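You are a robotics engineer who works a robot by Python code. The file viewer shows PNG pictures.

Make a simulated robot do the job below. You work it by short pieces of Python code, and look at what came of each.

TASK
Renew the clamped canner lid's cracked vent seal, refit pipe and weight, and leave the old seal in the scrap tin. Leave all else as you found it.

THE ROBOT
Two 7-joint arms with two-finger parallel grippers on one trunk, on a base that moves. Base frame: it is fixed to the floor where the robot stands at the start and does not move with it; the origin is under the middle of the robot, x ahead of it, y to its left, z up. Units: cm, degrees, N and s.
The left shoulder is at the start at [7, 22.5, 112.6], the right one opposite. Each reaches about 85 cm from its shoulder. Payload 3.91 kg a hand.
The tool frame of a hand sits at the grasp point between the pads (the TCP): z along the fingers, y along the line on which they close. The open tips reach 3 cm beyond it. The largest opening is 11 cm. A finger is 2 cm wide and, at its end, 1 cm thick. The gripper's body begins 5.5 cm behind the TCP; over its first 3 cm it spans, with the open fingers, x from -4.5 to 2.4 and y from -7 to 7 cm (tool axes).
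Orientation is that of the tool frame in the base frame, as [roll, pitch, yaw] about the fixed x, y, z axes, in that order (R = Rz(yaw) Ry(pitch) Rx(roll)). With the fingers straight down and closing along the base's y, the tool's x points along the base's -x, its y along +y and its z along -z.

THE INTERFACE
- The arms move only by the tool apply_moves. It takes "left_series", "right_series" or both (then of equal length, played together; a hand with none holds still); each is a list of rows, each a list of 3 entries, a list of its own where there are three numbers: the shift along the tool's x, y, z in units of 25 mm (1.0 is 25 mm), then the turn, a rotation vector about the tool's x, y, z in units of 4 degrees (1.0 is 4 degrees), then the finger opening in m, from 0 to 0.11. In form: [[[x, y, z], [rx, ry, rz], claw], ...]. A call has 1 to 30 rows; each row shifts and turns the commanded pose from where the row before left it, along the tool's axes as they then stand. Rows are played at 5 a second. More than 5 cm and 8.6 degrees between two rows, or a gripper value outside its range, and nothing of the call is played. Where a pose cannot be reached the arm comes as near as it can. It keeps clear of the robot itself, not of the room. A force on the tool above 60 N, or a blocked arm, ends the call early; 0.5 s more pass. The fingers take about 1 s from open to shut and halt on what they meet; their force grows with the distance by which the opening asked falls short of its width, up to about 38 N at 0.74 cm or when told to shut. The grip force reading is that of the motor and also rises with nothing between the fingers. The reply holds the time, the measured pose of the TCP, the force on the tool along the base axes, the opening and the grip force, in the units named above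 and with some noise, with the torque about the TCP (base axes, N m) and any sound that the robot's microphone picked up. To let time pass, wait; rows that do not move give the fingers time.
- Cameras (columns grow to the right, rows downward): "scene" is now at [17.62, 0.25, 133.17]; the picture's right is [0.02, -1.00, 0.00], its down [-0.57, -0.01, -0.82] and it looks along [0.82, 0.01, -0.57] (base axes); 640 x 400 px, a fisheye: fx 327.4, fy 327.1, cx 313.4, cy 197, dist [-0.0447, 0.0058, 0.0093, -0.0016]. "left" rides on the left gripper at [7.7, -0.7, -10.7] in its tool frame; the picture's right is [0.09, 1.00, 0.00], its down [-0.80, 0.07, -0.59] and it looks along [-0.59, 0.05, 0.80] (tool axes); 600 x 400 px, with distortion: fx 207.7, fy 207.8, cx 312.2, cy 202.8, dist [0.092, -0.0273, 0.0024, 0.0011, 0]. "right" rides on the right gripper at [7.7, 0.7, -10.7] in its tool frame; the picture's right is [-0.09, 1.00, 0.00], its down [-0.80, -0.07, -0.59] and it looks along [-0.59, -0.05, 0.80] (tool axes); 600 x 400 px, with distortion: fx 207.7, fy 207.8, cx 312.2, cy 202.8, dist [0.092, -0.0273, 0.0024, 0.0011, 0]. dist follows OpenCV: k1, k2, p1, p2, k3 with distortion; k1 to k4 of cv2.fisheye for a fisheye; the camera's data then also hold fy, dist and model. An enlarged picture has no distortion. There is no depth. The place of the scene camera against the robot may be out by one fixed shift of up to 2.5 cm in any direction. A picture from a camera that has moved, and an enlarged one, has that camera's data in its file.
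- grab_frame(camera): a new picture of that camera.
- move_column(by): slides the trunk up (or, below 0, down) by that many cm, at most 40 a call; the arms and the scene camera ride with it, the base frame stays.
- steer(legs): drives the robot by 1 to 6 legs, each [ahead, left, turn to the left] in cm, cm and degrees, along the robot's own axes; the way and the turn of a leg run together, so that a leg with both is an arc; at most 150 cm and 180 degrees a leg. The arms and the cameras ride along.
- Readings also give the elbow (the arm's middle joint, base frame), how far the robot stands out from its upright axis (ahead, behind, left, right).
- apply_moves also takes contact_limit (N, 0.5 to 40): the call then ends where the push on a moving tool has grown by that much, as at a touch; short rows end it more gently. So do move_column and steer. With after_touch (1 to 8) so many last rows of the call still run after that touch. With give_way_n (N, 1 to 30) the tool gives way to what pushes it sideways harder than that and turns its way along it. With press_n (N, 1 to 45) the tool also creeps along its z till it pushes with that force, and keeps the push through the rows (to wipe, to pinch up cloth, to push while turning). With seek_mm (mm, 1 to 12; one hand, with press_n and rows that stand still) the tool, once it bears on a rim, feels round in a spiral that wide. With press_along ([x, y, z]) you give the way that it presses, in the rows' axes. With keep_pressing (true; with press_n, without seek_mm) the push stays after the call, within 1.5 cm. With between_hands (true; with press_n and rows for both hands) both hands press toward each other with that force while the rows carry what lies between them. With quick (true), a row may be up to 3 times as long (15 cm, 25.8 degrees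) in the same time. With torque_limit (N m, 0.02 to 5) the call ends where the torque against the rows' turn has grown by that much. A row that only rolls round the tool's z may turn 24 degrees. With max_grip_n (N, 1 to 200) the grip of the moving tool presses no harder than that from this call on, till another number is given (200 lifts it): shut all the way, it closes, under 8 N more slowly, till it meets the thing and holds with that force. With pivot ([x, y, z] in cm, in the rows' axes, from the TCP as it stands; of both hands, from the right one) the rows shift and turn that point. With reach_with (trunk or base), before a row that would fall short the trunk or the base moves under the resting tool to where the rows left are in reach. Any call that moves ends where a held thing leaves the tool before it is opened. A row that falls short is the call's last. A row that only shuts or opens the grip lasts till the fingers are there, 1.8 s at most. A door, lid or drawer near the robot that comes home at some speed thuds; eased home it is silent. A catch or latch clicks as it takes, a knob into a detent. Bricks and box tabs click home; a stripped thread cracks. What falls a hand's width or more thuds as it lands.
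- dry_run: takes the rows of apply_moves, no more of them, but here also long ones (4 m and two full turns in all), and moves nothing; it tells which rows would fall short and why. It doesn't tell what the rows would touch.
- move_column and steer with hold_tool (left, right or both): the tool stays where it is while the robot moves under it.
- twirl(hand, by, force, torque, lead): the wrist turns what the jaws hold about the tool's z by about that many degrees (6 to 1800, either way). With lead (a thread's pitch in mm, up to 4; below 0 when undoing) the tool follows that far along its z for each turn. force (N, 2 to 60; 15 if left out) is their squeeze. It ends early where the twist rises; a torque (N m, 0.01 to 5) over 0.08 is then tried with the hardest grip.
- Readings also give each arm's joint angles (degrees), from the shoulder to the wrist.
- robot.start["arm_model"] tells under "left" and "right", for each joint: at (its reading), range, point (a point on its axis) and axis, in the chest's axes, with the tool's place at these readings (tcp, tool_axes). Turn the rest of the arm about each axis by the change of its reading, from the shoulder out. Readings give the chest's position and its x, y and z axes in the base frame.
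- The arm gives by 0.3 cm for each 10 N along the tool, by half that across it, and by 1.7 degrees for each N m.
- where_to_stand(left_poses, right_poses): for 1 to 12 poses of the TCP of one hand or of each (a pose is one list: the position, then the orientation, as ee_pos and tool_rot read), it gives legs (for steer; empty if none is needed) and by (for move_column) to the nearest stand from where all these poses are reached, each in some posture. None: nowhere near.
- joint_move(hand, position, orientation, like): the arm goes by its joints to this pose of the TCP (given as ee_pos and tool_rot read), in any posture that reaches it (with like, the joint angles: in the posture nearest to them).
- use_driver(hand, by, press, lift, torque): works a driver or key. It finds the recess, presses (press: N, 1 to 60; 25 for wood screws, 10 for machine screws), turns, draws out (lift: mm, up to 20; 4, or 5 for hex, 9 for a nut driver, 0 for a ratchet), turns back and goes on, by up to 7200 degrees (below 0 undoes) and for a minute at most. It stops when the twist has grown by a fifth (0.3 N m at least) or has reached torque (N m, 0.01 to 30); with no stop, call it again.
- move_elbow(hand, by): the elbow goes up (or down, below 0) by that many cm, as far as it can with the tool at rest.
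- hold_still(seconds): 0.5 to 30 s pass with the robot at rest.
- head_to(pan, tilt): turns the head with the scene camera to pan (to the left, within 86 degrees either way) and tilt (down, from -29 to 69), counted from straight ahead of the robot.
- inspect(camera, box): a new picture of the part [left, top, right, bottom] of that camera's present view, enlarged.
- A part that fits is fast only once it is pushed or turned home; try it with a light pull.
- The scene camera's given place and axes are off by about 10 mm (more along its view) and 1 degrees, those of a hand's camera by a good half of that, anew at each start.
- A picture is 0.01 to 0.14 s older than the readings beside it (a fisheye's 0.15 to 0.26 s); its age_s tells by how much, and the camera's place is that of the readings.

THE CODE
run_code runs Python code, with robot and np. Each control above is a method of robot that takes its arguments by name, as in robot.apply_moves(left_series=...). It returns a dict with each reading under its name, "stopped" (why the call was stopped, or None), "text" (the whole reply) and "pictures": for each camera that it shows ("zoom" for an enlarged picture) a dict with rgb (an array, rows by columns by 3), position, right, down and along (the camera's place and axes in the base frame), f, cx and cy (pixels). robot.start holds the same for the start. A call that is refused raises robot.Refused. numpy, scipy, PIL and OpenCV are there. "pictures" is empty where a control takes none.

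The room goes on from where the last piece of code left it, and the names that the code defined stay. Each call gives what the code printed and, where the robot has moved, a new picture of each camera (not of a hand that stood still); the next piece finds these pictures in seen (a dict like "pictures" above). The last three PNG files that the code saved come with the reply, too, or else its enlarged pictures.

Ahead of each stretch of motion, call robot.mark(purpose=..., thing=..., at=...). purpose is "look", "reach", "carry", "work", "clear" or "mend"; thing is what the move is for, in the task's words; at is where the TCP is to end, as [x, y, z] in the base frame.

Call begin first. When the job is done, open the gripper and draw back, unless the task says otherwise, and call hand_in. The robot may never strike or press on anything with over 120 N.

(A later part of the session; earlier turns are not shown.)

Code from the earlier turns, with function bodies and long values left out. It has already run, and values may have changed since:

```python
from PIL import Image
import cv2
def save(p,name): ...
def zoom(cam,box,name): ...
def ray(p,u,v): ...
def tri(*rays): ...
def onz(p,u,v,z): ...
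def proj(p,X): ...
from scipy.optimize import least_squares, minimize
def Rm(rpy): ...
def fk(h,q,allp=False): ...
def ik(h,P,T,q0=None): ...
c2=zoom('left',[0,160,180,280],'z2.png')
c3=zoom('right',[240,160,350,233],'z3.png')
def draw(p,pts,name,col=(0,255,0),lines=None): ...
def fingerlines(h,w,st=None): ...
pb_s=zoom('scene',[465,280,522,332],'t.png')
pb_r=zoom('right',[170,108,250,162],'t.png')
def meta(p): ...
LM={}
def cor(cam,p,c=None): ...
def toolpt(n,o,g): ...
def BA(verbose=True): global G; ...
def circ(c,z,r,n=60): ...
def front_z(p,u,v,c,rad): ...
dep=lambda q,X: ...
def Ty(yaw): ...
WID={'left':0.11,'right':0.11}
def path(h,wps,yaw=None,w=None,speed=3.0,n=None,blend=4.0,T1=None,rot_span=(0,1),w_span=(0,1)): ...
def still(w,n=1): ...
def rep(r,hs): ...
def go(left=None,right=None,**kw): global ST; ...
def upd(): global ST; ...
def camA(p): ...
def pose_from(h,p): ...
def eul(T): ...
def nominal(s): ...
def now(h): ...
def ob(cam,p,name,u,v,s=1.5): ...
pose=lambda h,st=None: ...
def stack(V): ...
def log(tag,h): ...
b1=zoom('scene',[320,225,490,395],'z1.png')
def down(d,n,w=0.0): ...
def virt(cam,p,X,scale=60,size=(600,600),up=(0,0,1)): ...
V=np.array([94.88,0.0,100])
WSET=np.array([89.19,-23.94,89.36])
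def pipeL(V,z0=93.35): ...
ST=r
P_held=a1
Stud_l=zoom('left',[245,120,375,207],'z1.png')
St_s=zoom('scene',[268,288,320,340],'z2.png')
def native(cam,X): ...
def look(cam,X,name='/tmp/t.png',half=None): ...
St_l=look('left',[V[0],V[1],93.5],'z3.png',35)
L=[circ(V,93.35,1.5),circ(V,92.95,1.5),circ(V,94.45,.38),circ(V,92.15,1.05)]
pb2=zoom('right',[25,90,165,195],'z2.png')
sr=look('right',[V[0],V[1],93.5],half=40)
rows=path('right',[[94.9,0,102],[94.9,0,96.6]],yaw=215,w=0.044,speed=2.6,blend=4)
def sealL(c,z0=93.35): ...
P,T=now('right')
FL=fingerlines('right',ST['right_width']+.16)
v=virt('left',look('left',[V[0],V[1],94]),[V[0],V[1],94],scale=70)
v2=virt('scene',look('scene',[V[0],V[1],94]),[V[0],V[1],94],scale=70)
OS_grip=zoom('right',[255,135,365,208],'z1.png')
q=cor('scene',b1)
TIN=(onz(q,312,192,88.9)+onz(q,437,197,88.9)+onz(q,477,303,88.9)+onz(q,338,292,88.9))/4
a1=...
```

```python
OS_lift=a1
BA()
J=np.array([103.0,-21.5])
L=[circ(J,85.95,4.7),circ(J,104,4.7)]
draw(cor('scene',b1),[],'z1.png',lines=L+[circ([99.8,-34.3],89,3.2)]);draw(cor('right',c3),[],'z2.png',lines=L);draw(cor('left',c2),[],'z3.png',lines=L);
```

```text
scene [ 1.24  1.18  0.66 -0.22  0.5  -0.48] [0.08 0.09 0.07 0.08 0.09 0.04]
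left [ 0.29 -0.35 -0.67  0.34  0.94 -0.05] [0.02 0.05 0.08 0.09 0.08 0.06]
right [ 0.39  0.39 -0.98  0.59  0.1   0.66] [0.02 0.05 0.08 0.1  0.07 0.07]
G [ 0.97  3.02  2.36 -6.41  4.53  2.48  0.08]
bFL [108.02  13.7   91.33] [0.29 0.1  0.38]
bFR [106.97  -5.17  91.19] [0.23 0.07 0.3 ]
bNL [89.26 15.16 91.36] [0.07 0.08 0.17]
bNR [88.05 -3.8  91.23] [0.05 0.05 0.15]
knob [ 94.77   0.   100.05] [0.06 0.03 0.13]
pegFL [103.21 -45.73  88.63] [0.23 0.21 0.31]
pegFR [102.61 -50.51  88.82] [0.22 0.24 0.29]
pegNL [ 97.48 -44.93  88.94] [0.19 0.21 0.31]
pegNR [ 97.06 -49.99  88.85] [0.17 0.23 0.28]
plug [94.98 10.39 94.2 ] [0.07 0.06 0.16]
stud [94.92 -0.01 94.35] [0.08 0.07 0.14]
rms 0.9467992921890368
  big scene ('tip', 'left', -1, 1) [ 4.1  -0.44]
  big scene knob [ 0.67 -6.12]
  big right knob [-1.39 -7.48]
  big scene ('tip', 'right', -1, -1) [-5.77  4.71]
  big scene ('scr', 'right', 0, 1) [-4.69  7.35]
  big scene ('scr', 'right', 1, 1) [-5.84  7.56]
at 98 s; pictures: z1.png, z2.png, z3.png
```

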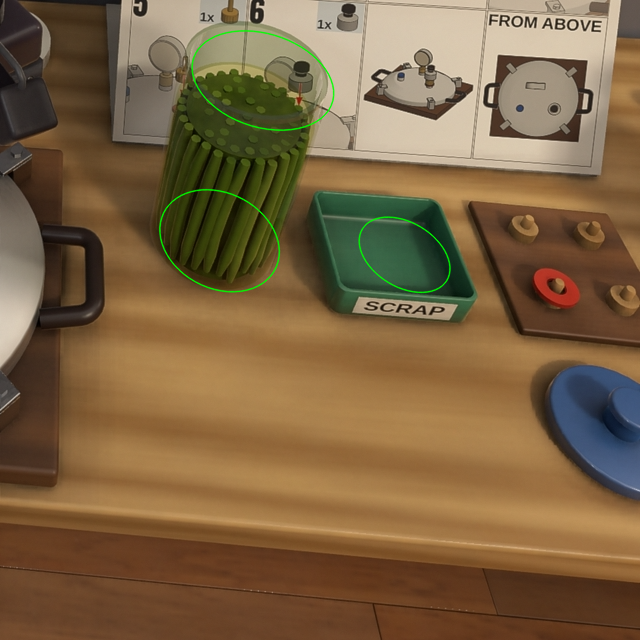

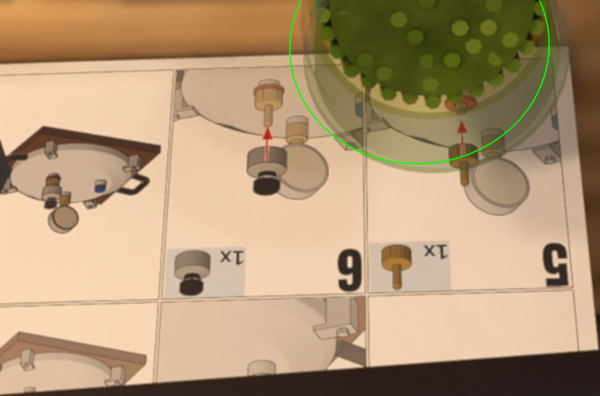

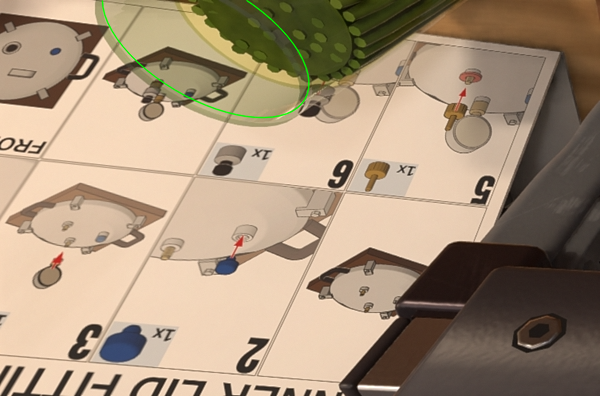

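```python
robot.mark(purpose="carry",thing="old seal",at=[100,-34,89.5])
rows=path('right',[[94.3,-3,103],[92.5,-25,103],[100,-34,101],[100,-34,92.5]],yaw=200,speed=2.8,blend=5)
print(len(rows),robot.dry_run(right_series=rows)['text'])
go(right=rows)
look('right',[100,-34,88],'z1.png',110);
```

```text
23 every row is in reach
t 103.3 stopped: None
  right [99.95, -34.07, 92.48] [179.7, -0.2, -159.9] F [-0.5, -0.2, 0.0] M [0.03, 0.0, -0.01] w 2.94 g 10.6 q [97.7, 38.3, -122.8, 69.2, -65.5, 15.4, 102.1]
  > right joints allow a turn about the tool's z of: [80.0, -280.0]
at 103 s; pictures: scene, right, z1.png
```

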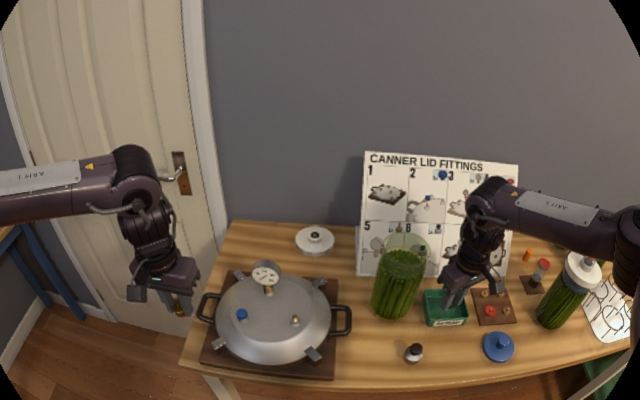

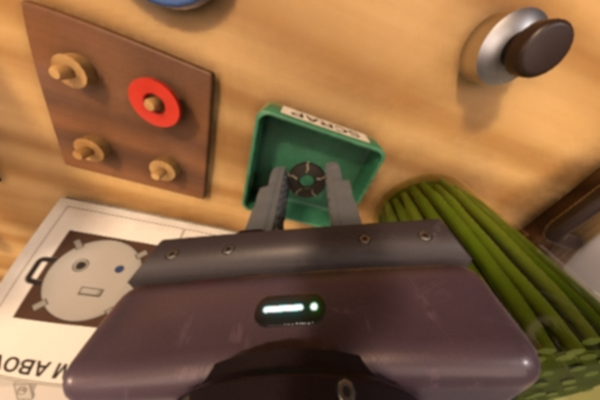

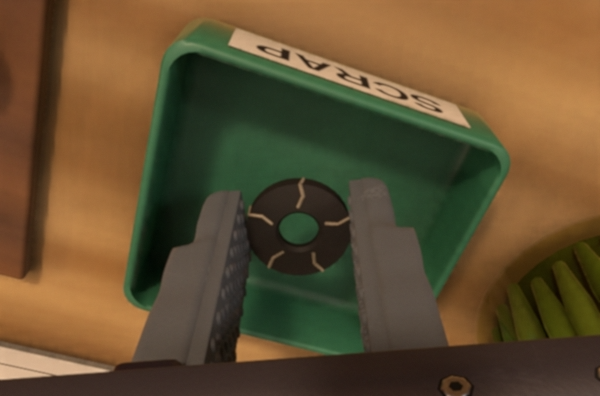

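```python
R1=look('right',[97.5,-45,88.3],'z1.png',50);R1s=look('scene',[97.5,-45,88.3],'z2.png')
go(right=down(2.9,7),contact_limit=4);log('tin','right')
robot.mark(purpose="clear",thing="old seal",at=[100,-34,94.5])
go(right=still(0.041,2))
R2=look('right',[97.5,-45,88.3],'z3.png',55)
```

```text
t 105.1 stopped: None
  right [100.03, -33.94, 89.61] [179.7, -0.2, -159.9] F [-0.2, -0.1, -0.6] M [-0.01, -0.01, 0.02] w 2.94 g 10.4 q [93.8, 36.8, -122.7, 66.3, -62.8, 14.6, 101.8]
  > right joints allow a turn about the tool's z of: [80.0, -280.0]
  tin [100.04 -33.95  89.65] [ 179.81   -0.1  -159.94]
t 105.8 stopped: None
  right [100.03, -33.92, 89.57] [179.7, -0.3, -159.8] F [-0.3, -0.1, 1.5] M [-0.01, -0.05, -0.02] w 4.13 g 0.0 q [93.8, 36.6, -122.6, 66.1, -62.9, 14.7, 101.8]
  > left_mean force: [-0.13, 0.07, -0.8]
  > right_mean force: [-0.18, -0.4, 0.4]
  > right joints allow a turn about the tool's z of: [80.0, -280.0]
at 106 s; pictures: scene, right, z1.png, z2.png, z3.png
```

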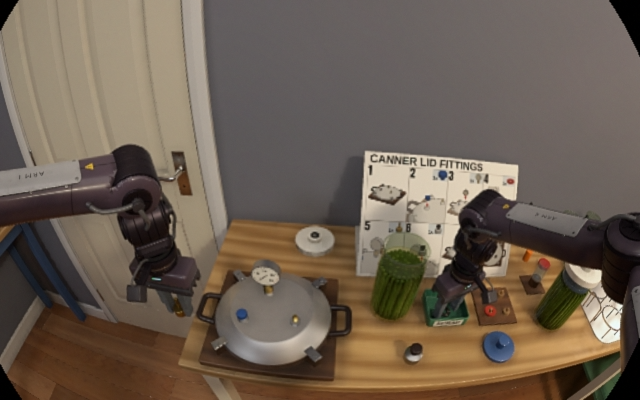

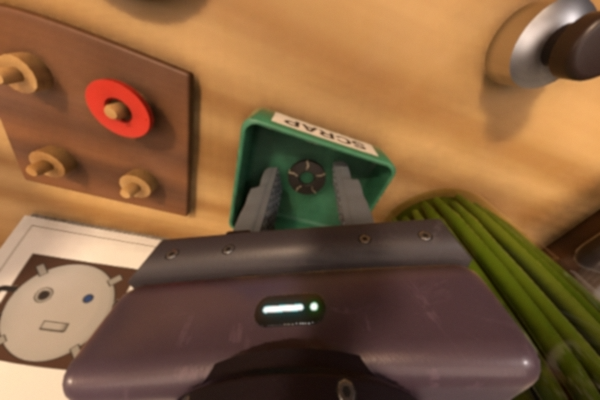

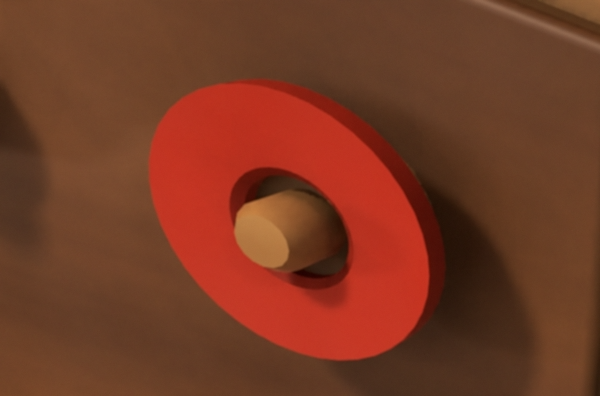

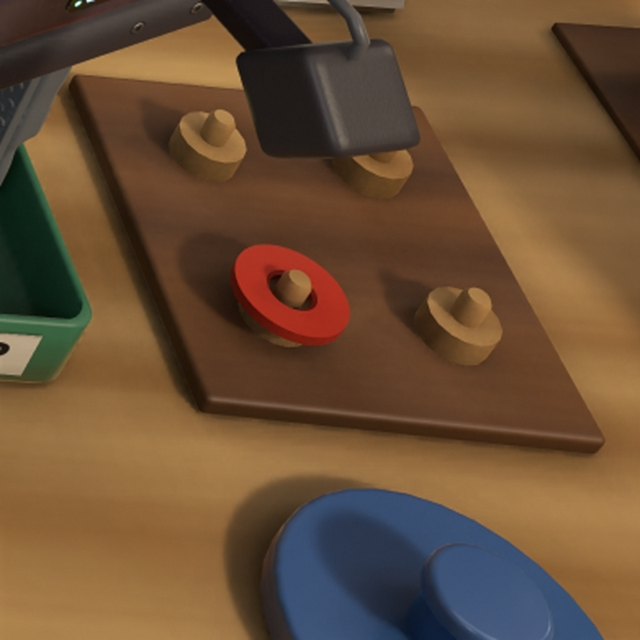

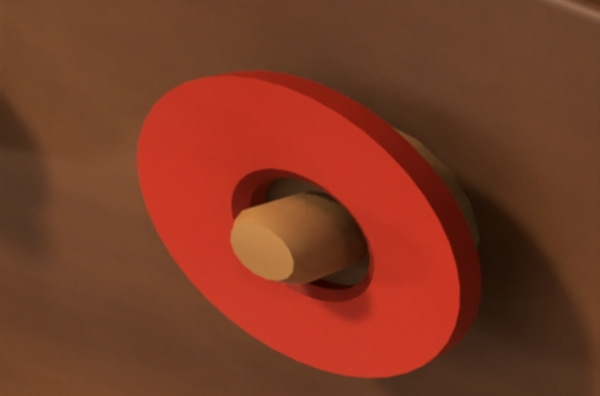

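```python
def red_contours(p,frac=0.82):
    im=cv2.GaussianBlur(p['rgb'],(0,0),1).astype(float);m=(im[...,0]>2.6*im[...,1])&(im[...,0]>60)
    top=np.percentile(im[...,0][m],60);m=m&(im[...,0]>frac*top)
    cs,_=cv2.findContours(m.astype(np.uint8),cv2.RETR_LIST,cv2.CHAIN_APPROX_NONE);cs=sorted(cs,key=cv2.contourArea)[::-1]
    return [c[:,0].astype(float) for c in cs[:2]]
def fitring(q,c,rad=1.5,z0=88.3,z=None):
    D=np.array([ray(q,*uv)[1] for uv in c[::3]]);o=q['position']
    def f(x):
        zz,rr=(x[2],rad) if z is None else (z,x[2])
        X=o+D*((zz-o[2])/D[:,2])[:,None];return np.hypot(X[:,0]-x[0],X[:,1]-x[1])-rr
    x0=onz(q,*c.mean(0),z0 if z is None else z)
    if z is not None:x0[2]=rad
    s=least_squares(f,x0,loss='soft_l1',f_scale=.02);return s.x,round(float(np.std(s.fun)),3)
rays=[]
for cam,p in[('right',R1),('right',R2),('right',pb2),('scene',R1s)]:
    c=red_contours(p);q=cor(cam,p);x=fitring(q,c[0]);print(cam,x,fitring(q,c[0],z=88.3));rays.append((q['position'],(x[0]-q['position'])/np.linalg.norm(x[0]-q['position'])))
print(tri(*rays))
```

```text
right (array([ 97.95, -45.33,  87.98]), 0.005) (array([ 97.83, -45.14,   1.47]), 0.004)
right (array([ 97.96, -45.22,  88.06]), 0.004) (array([ 97.86, -45.05,   1.47]), 0.004)
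right (array([ 98.01, -45.5 ,  87.72]), 0.011) (array([ 97.64, -45.07,   1.47]), 0.011)
scene (array([ 98.65, -46.08,  86.8 ]), 0.014) (array([ 97.69, -45.  ,   1.46]), 0.013)
(array([ 98.1 , -45.53,  87.63]), [0.03, 0.04, 0.05, 0.05])
at 106 s; pictures: none, as the robot has not moved
```

```python
RS=np.array([97.9,-45.17,88.15])
robot.mark(purpose="reach",thing="new seal",at=[RS[0],RS[1],90.45])
go(right=path('right',[[100,-34,95.5],[RS[0],RS[1],95.5],[RS[0],RS[1],91.6]],yaw=200,w=0.044,w_span=(.3,.35),speed=2.2,blend=2.5));log('nsabove','right')
P,T=now('right')
a1=zoom('right',[255,135,365,208],'z1.png');q=cor('right',a1);c=red_contours(a1)
for x in(fitring(q,c[0],1.485),fitring(q,c[0],z=88.15)):print(x)
print('tool',T.T@(fitring(q,c[0],1.485)[0]-P))
Image.fromarray(np.hstack([a1['rgb'],draw(q,[],None,lines=sealL(P,88.15)[:2]+fingerlines('right',ST['right_width']+.16))])).save('z1.png')
look('scene',RS+[0,0,1.5],'z2.png');
```

```text
t 108.5 stopped: None
  right [97.88, -45.57, 91.62] [179.7, -0.2, -159.8] F [0.1, 0.4, 0.3] M [-0.01, 0.0, 0.01] w 4.44 g 0.1 q [97.4, 47.6, -125.9, 63.4, -64.4, 17.7, 87.8]
  > right joints allow a turn about the tool's z of: [90.0, -270.0]
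  nsabove [ 97.91 -45.51  91.73] [ 179.86   -0.15 -159.84]
(array([ 97.67, -45.36,  88.51]), 0.036)
(array([ 97.85, -45.32,   1.52]), 0.037)
tool [0.16 0.21 3.22]
at 109 s; pictures: scene, right, z1.png, z2.png
```

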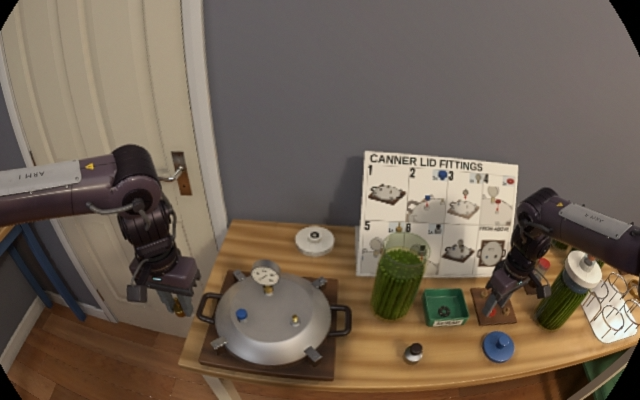

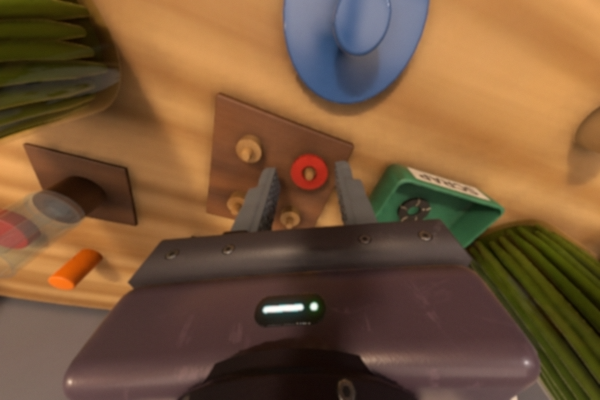

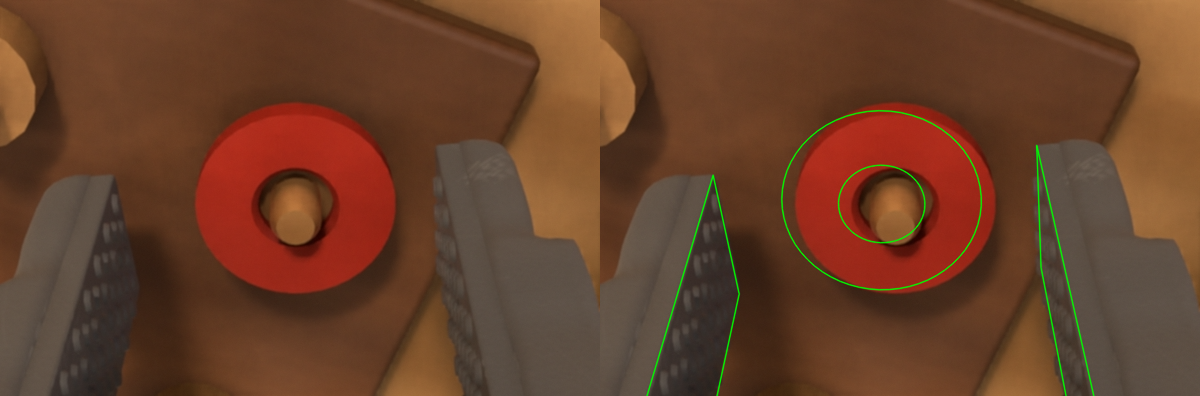

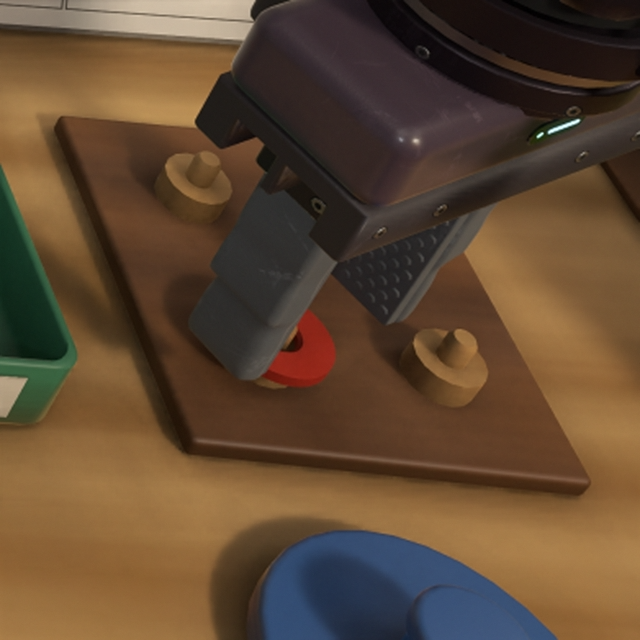

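```python
go(right=[[[0,0.1/2.5,0.53/2.5],[0,0,0],0.044]]*2,contact_limit=5)
go(right=still(0.0,3),max_grip_n=14);log('nsgrip','right')
NS_grip=zoom('right',[255,135,365,208],'z1.png')
if 2.5<ST['right_width']<3.3:
    robot.mark(purpose="carry",thing="new seal",at=[94.9,0,95.65])
    go(right=[[[0,0,-d/2.5],[0,0,0],0.0] for d in (0.3,0.4,0.5,0.6,0.6)],contact_limit=8);log('nslift','right')
    a1=zoom('right',[255,135,365,208],'z2.png')
```

```text
t 109.3 stopped: None
  right [97.66, -45.17, 90.4] [179.7, -0.3, -159.9] F [-0.4, 0.6, 0.3] M [0.0, -0.03, 0.02] w 4.44 g 0.0 q [95.9, 47.5, -125.5, 63.3, -63.2, 17.2, 88.3]
  > right joints allow a turn about the tool's z of: [90.0, -270.0]
t 111.7 stopped: None
  right [97.67, -45.15, 90.42] [179.9, -0.2, -160.3] F [1.4, -0.3, -0.5] M [0.02, 0.0, 0.02] w 2.85 g 11.4 q [95.7, 47.5, -125.2, 63.3, -63.4, 16.9, 88.7]
  > left_mean force: [-0.08, 0.07, -0.66]
  > right_mean force: [-0.04, -0.18, 0.1]
  > right joints allow a turn about the tool's z of: [90.0, -270.0]
  nsgrip [ 97.74 -45.15  90.55] [ 179.89   -0.17 -160.33]
t 113.2 stopped: None
  right [97.66, -45.19, 92.92] [179.9, -0.2, -160.4] F [0.2, 0.0, 0.3] M [0.01, 0.0, 0.01] w 2.85 g 11.3 q [98.8, 48.8, -124.5, 65.3, -66.5, 16.6, 88.3]
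  > right joints allow a turn about the tool's z of: [90.0, -270.0]
  nslift [ 97.7  -45.2   93.05] [ 179.89   -0.19 -160.37]
at 113 s; pictures: scene, right, z1.png, z2.png
```

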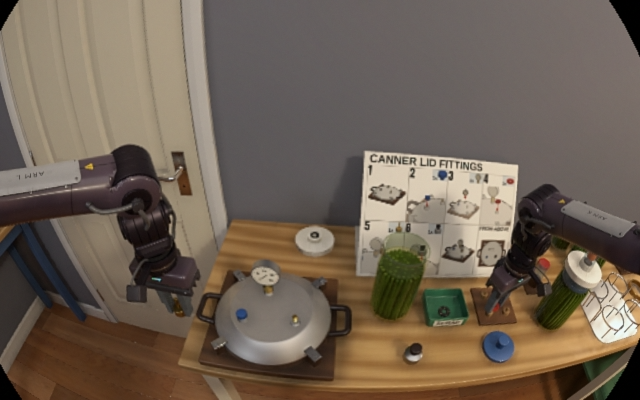

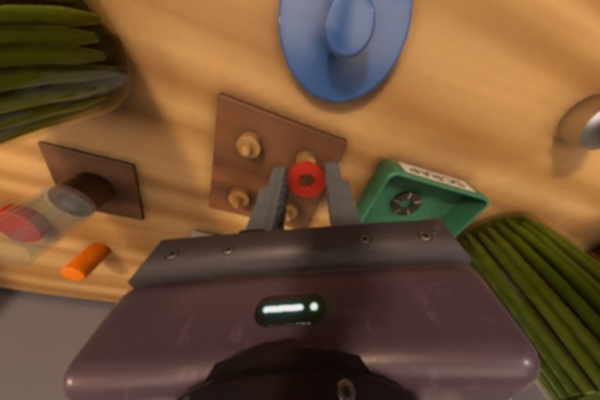

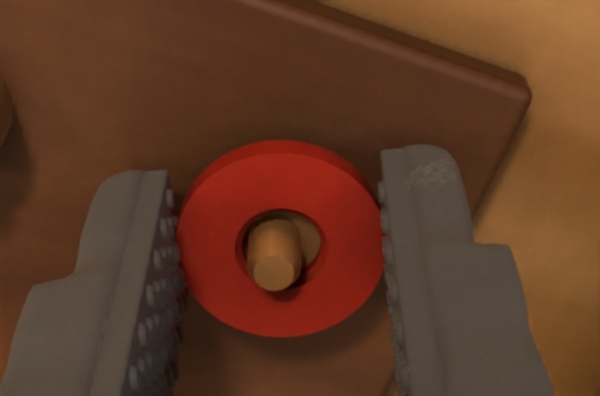

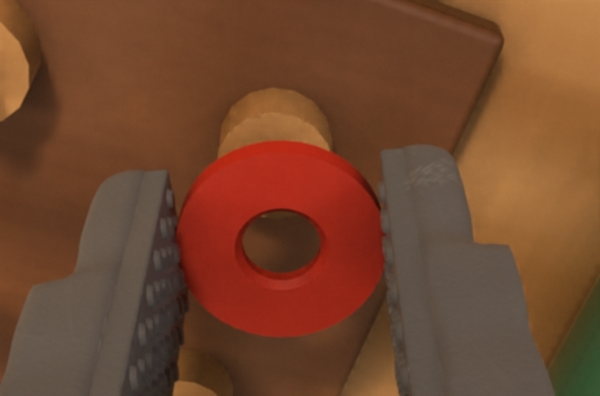

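```python
rows=path('right',[[96,-42,101],[91.5,-24,103.5],[94.88,-0.03,103],[94.88,-0.03,98.0]],yaw=215,speed=2.8,blend=5)
print(len(rows),robot.dry_run(right_series=rows)['text'])
go(right=rows);log('nshover','right')
a1=zoom('right',[255,135,365,208],'z1.png')
def studL(c): return [circ(c,92.15,1.05),circ(c,92.95,1.05),circ(c,94.35,.4)]
P,T=now('right')
Image.fromarray(np.vstack([np.hstack([a1['rgb'],OS_lift['rgb']]),np.hstack([draw(cor('right',a1),[],None,lines=studL(P)),OS_grip['rgb']])])).save('z1.png')
v=virt('left',look('left',[V[0],V[1],94]),[V[0],V[1],94],scale=90);v2=virt('scene',look('scene',[V[0],V[1],94]),[V[0],V[1],94],scale=90)
Image.fromarray(np.hstack([x['rgb'] for x in(v,v2)])).save('z2.png')
```

```text
27 every row is in reach
t 119.5 stopped: None
  right [95.0, -0.14, 97.68] [-179.9, 0.3, -144.9] F [-0.5, -0.1, 0.1] M [0.02, 0.01, -0.01] w 2.85 g 11.5 q [102.8, 0.4, -116.8, 73.0, -67.5, 19.4, 128.2]
  > right joints allow a turn about the tool's z of: [50.0, -320.0]
  nshover [94.88 -0.13 97.78] [-179.9     0.38 -144.89]
at 120 s; pictures: scene, right, z1.png, z2.png
```

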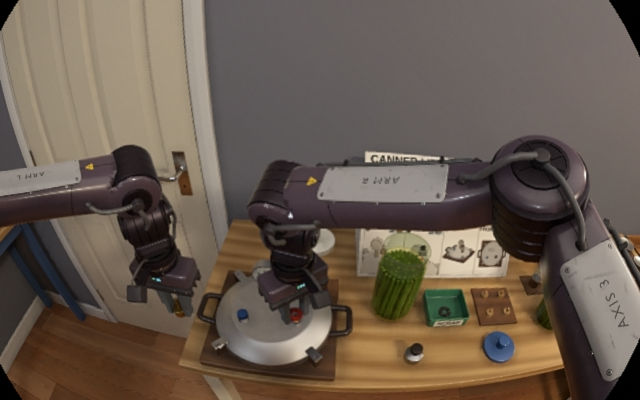

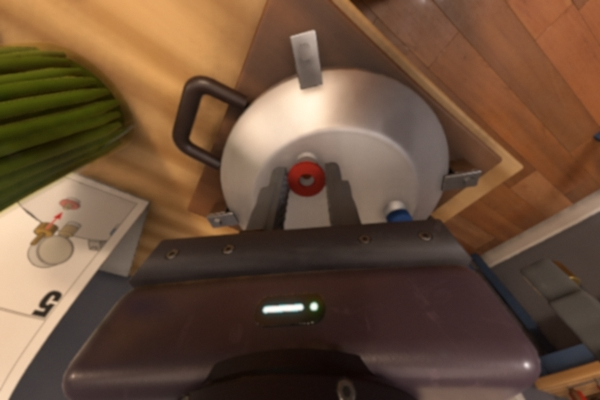

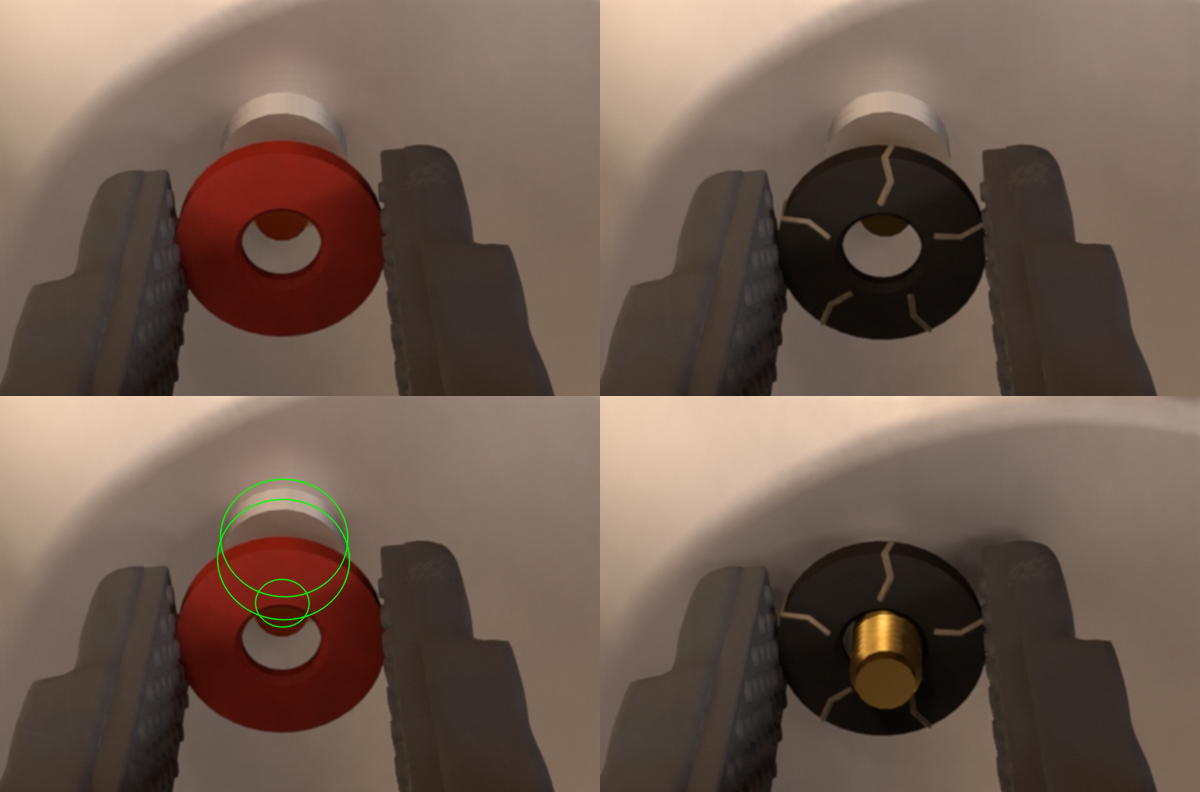

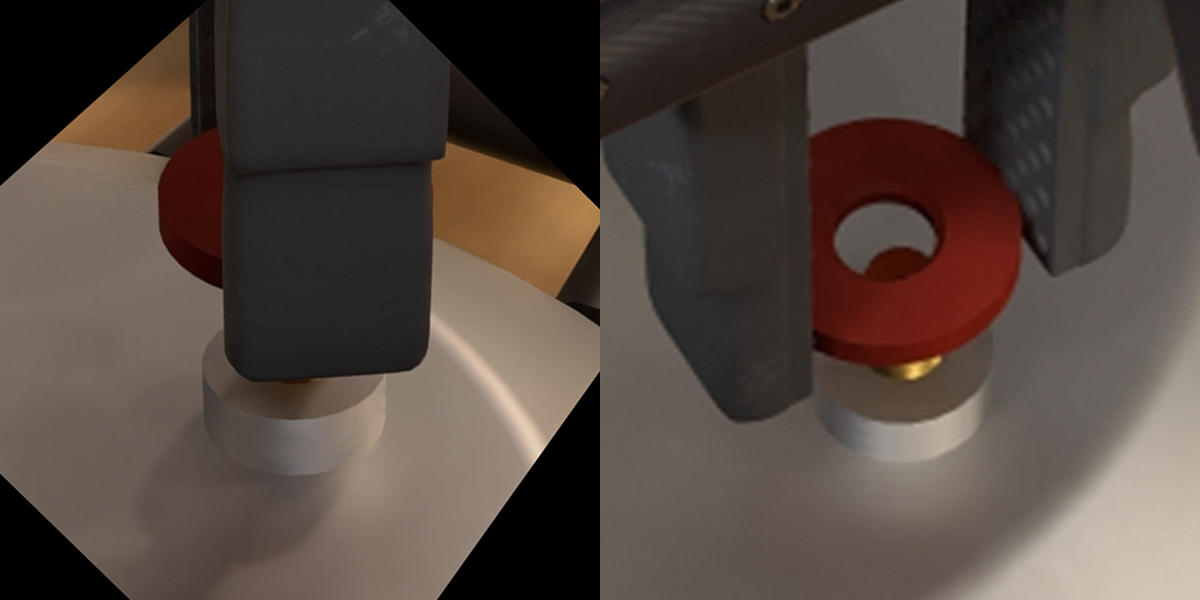

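```python
go(right=down(2.6,13),contact_limit=4);log('nsseat','right')
a1=zoom('right',[255,135,365,208],'z1.png')
Image.fromarray(np.hstack([a1['rgb'],OS_grip['rgb']])).save('z1.png')
def two(name,z=94,scale=90,cams=('left','scene')):
    X=[V[0],V[1],z];vs=[virt(c,look(c,X),X,scale=scale) for c in cams]
    Image.fromarray(np.hstack([x['rgb'] for x in vs])).save(name);return vs
two('z2.png');
```

```text
t 122.4 stopped: stopped in row 12 (right hand): the force on the tool changed by as much as was asked; the commanded pose now lies on the row's line, as far along as the tool got
  right [94.85, -0.07, 95.7] [-179.9, 0.3, -144.9] F [1.4, 0.0, -0.4] M [0.0, -0.05, -0.01] w 2.85 g 11.3 q [100.5, -0.1, -117.5, 72.0, -66.3, 17.7, 128.1]
  > right joints allow a turn about the tool's z of: [50.0, -320.0]
  > stopped in row 12 (right hand): the force on the tool changed by as much as was asked; the commanded pose now lies on the row's line, as far along as the tool got
  nsseat [94.94  0.   95.76] [-179.86    0.32 -144.98]
at 122 s; pictures: scene, right, z1.png, z2.png
```

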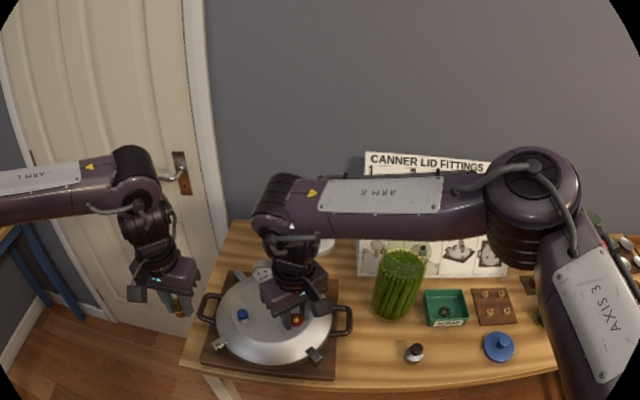

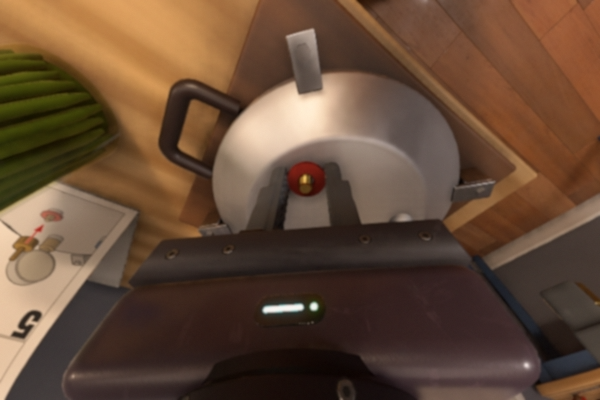

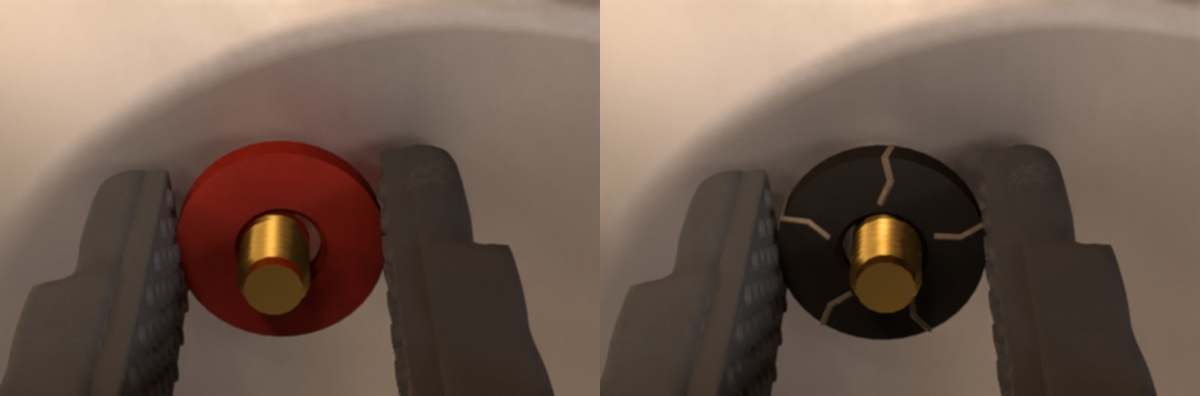

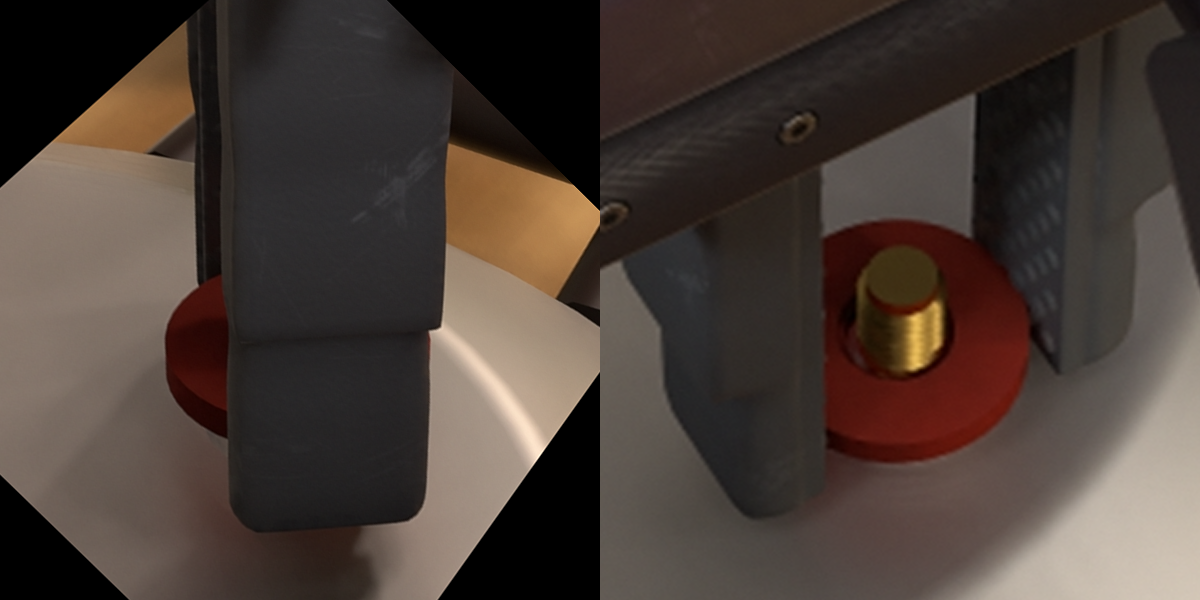

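```python
go(right=[[[-0.04/2.5,-0.09/2.5,0],[0,0,0],0.0]])
robot.mark(purpose="clear",thing="new seal",at=[WSET[0],WSET[1],101])
WID['right']=0.054
rows=still(0.054,1)+path('right',[[94.9,0,102],[90,-12,102],[WSET[0],WSET[1],101]],yaw=205,speed=2.8,blend=3,rot_span=(.2,1))
go(right=rows)
two('z1.png',93.5,120)
robot.mark(purpose="carry",thing="pipe",at=[95.0,0,97.3])
# pipe's place in the left hand
ph=zoom('left',[245,140,375,227],'z2.png');Image.fromarray(np.hstack([ph['rgb'],P_held['rgb']])).save('z2.png')
P,T=now('left');ps=look('scene',P+T@[0,0,2.5],'z3.png')
```

```text
t 123.0 stopped: None
  right [94.82, -0.04, 95.52] [-179.9, 0.3, -144.9] F [0.0, 0.1, -1.3] M [0.02, -0.03, 0.0] w 2.85 g 11.4 q [100.5, 0.1, -117.5, 72.0, -66.3, 17.7, 127.9]
  > right joints allow a turn about the tool's z of: [50.0, -320.0]
t 127.6 stopped: None
  right [89.24, -24.05, 100.89] [-179.7, -0.3, -154.9] F [0.2, -0.5, 0.4] M [0.02, -0.01, -0.01] w 5.36 g 0.0 q [112.7, 44.5, -120.1, 106.2, -72.6, 11.4, 123.8]
  > right joints allow a turn about the tool's z of: [50.0, -300.0]
at 128 s; pictures: scene, right, z1.png, z2.png, z3.png
```

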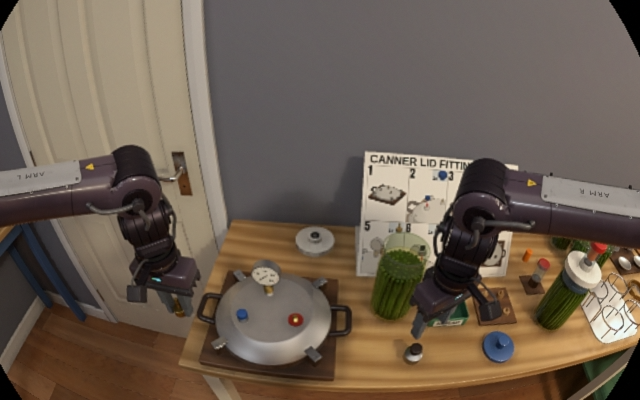

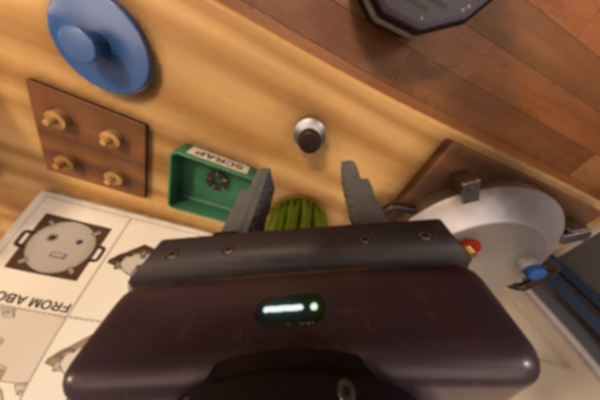

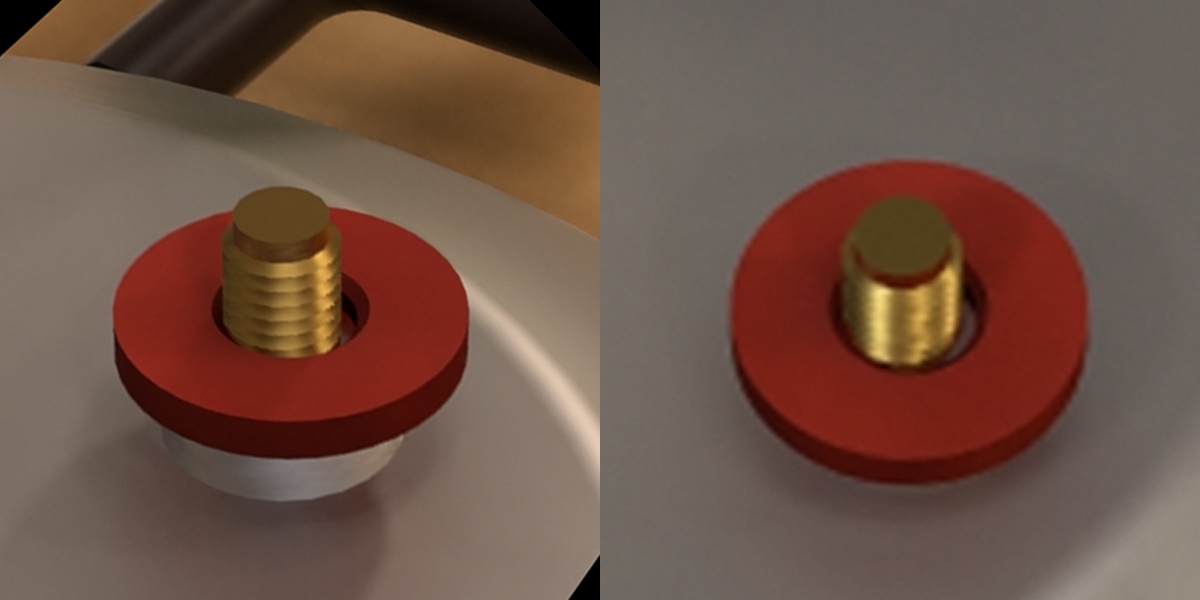

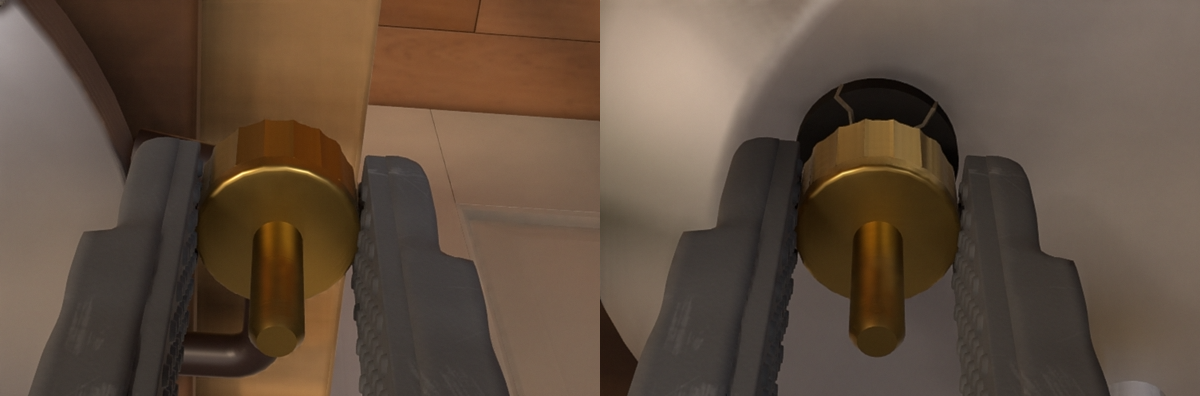

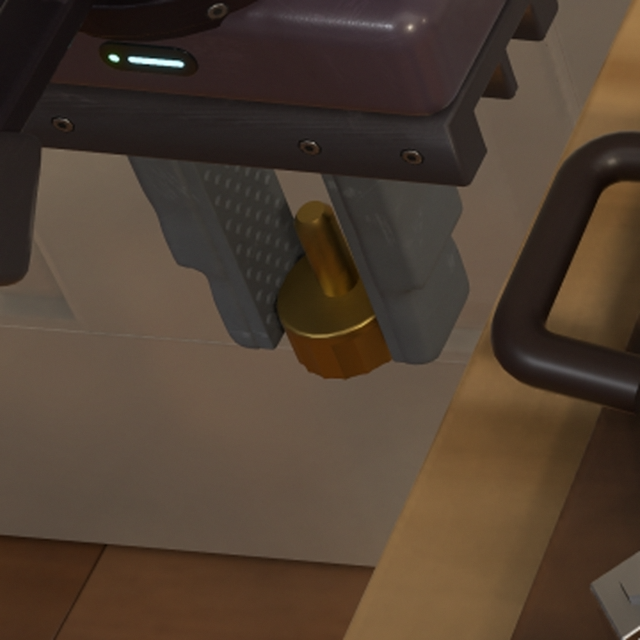

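```python
TP=Rm([179.75,-0.15,175.35])
go(left=path('left',[[93,10,101.5],[95.1,-0.03,101.5],[95.1,-0.03,99.7]],T1=TP,speed=2.4,blend=2));log('phover','left')
a1=zoom('left',[245,120,375,207],'z1.png')
Image.fromarray(np.hstack([a1['rgb'],Stud_l['rgb']])).save('z1.png')
vs=two('z2.png',95,80,('right','scene'))
```

```text
t 130.7 stopped: None
  left [94.91, -0.17, 99.65] [179.6, -0.3, 175.4] F [-0.6, 0.5, -1.6] M [-0.02, 0.0, 0.01] w 2.6 g 37.1 q [104.1, 8.7, -113.8, 78.8, -71.8, 17.6, 155.6]
  > left joints allow a turn about the tool's z of: [350.0, -20.0]
  phover [95.07 -0.21 99.65] [179.62  -0.11 175.39]
at 131 s; pictures: scene, left, z1.png, z2.png
```

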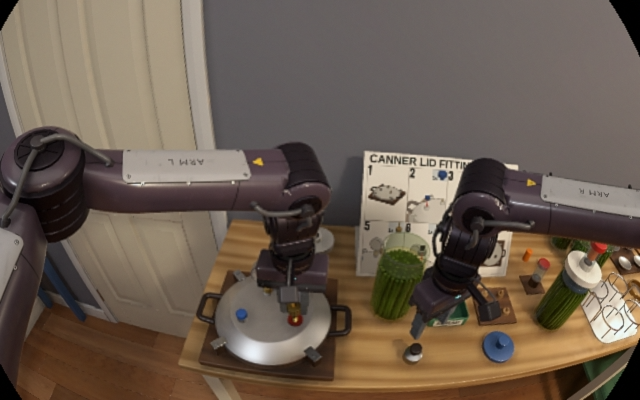

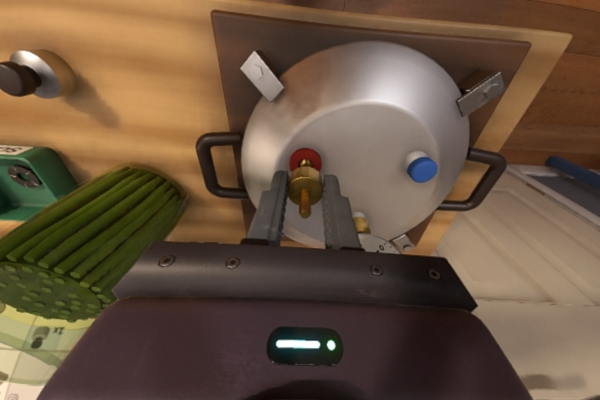

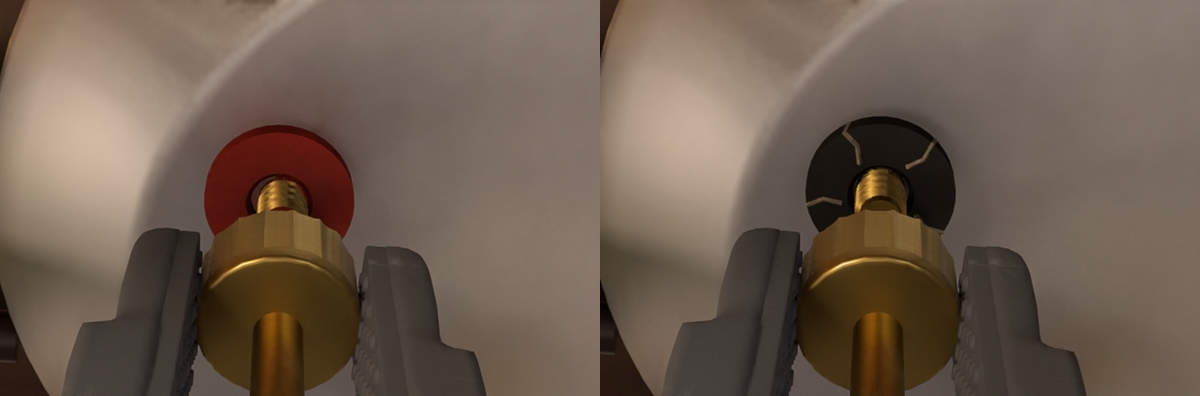

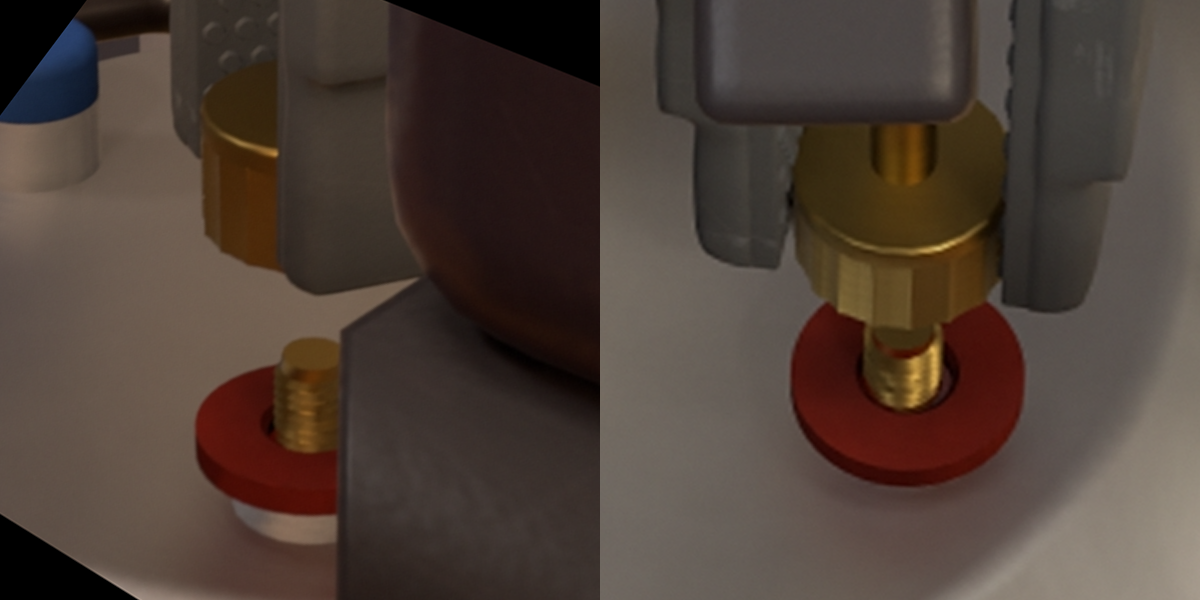

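```python
rows=down(3.0,15);rows[0][0][0]=-0.05/2.5
go(left=rows,contact_limit=4);log('pseat','left')
a1=zoom('left',[245,140,375,227],'z1.png')
Image.fromarray(np.hstack([a1['rgb'],P_held['rgb']])).save('z1.png')
vs=two('z2.png',94.5,80,('right','scene'))
```

```text
t 133.8 stopped: stopped in row 13 (left hand): the force on the tool changed by as much as was asked; the commanded pose now lies on the row's line, as far along as the tool got
  left [95.13, -0.02, 97.42] [179.5, -0.3, 175.4] F [-1.2, 0.0, -1.4] M [0.02, 0.09, 0.0] w 2.6 g 38.0 q [101.6, 8.1, -114.7, 77.2, -70.4, 16.0, 155.0]
  > left joints allow a turn about the tool's z of: [350.0, -20.0]
  > stopped in row 13 (left hand): the force on the tool changed by as much as was asked; the commanded pose now lies on the row's line, as far along as the tool got
  pseat [95.17 -0.24 97.59] [179.59  -0.27 175.34]
at 134 s; pictures: scene, left, z1.png, z2.png
```

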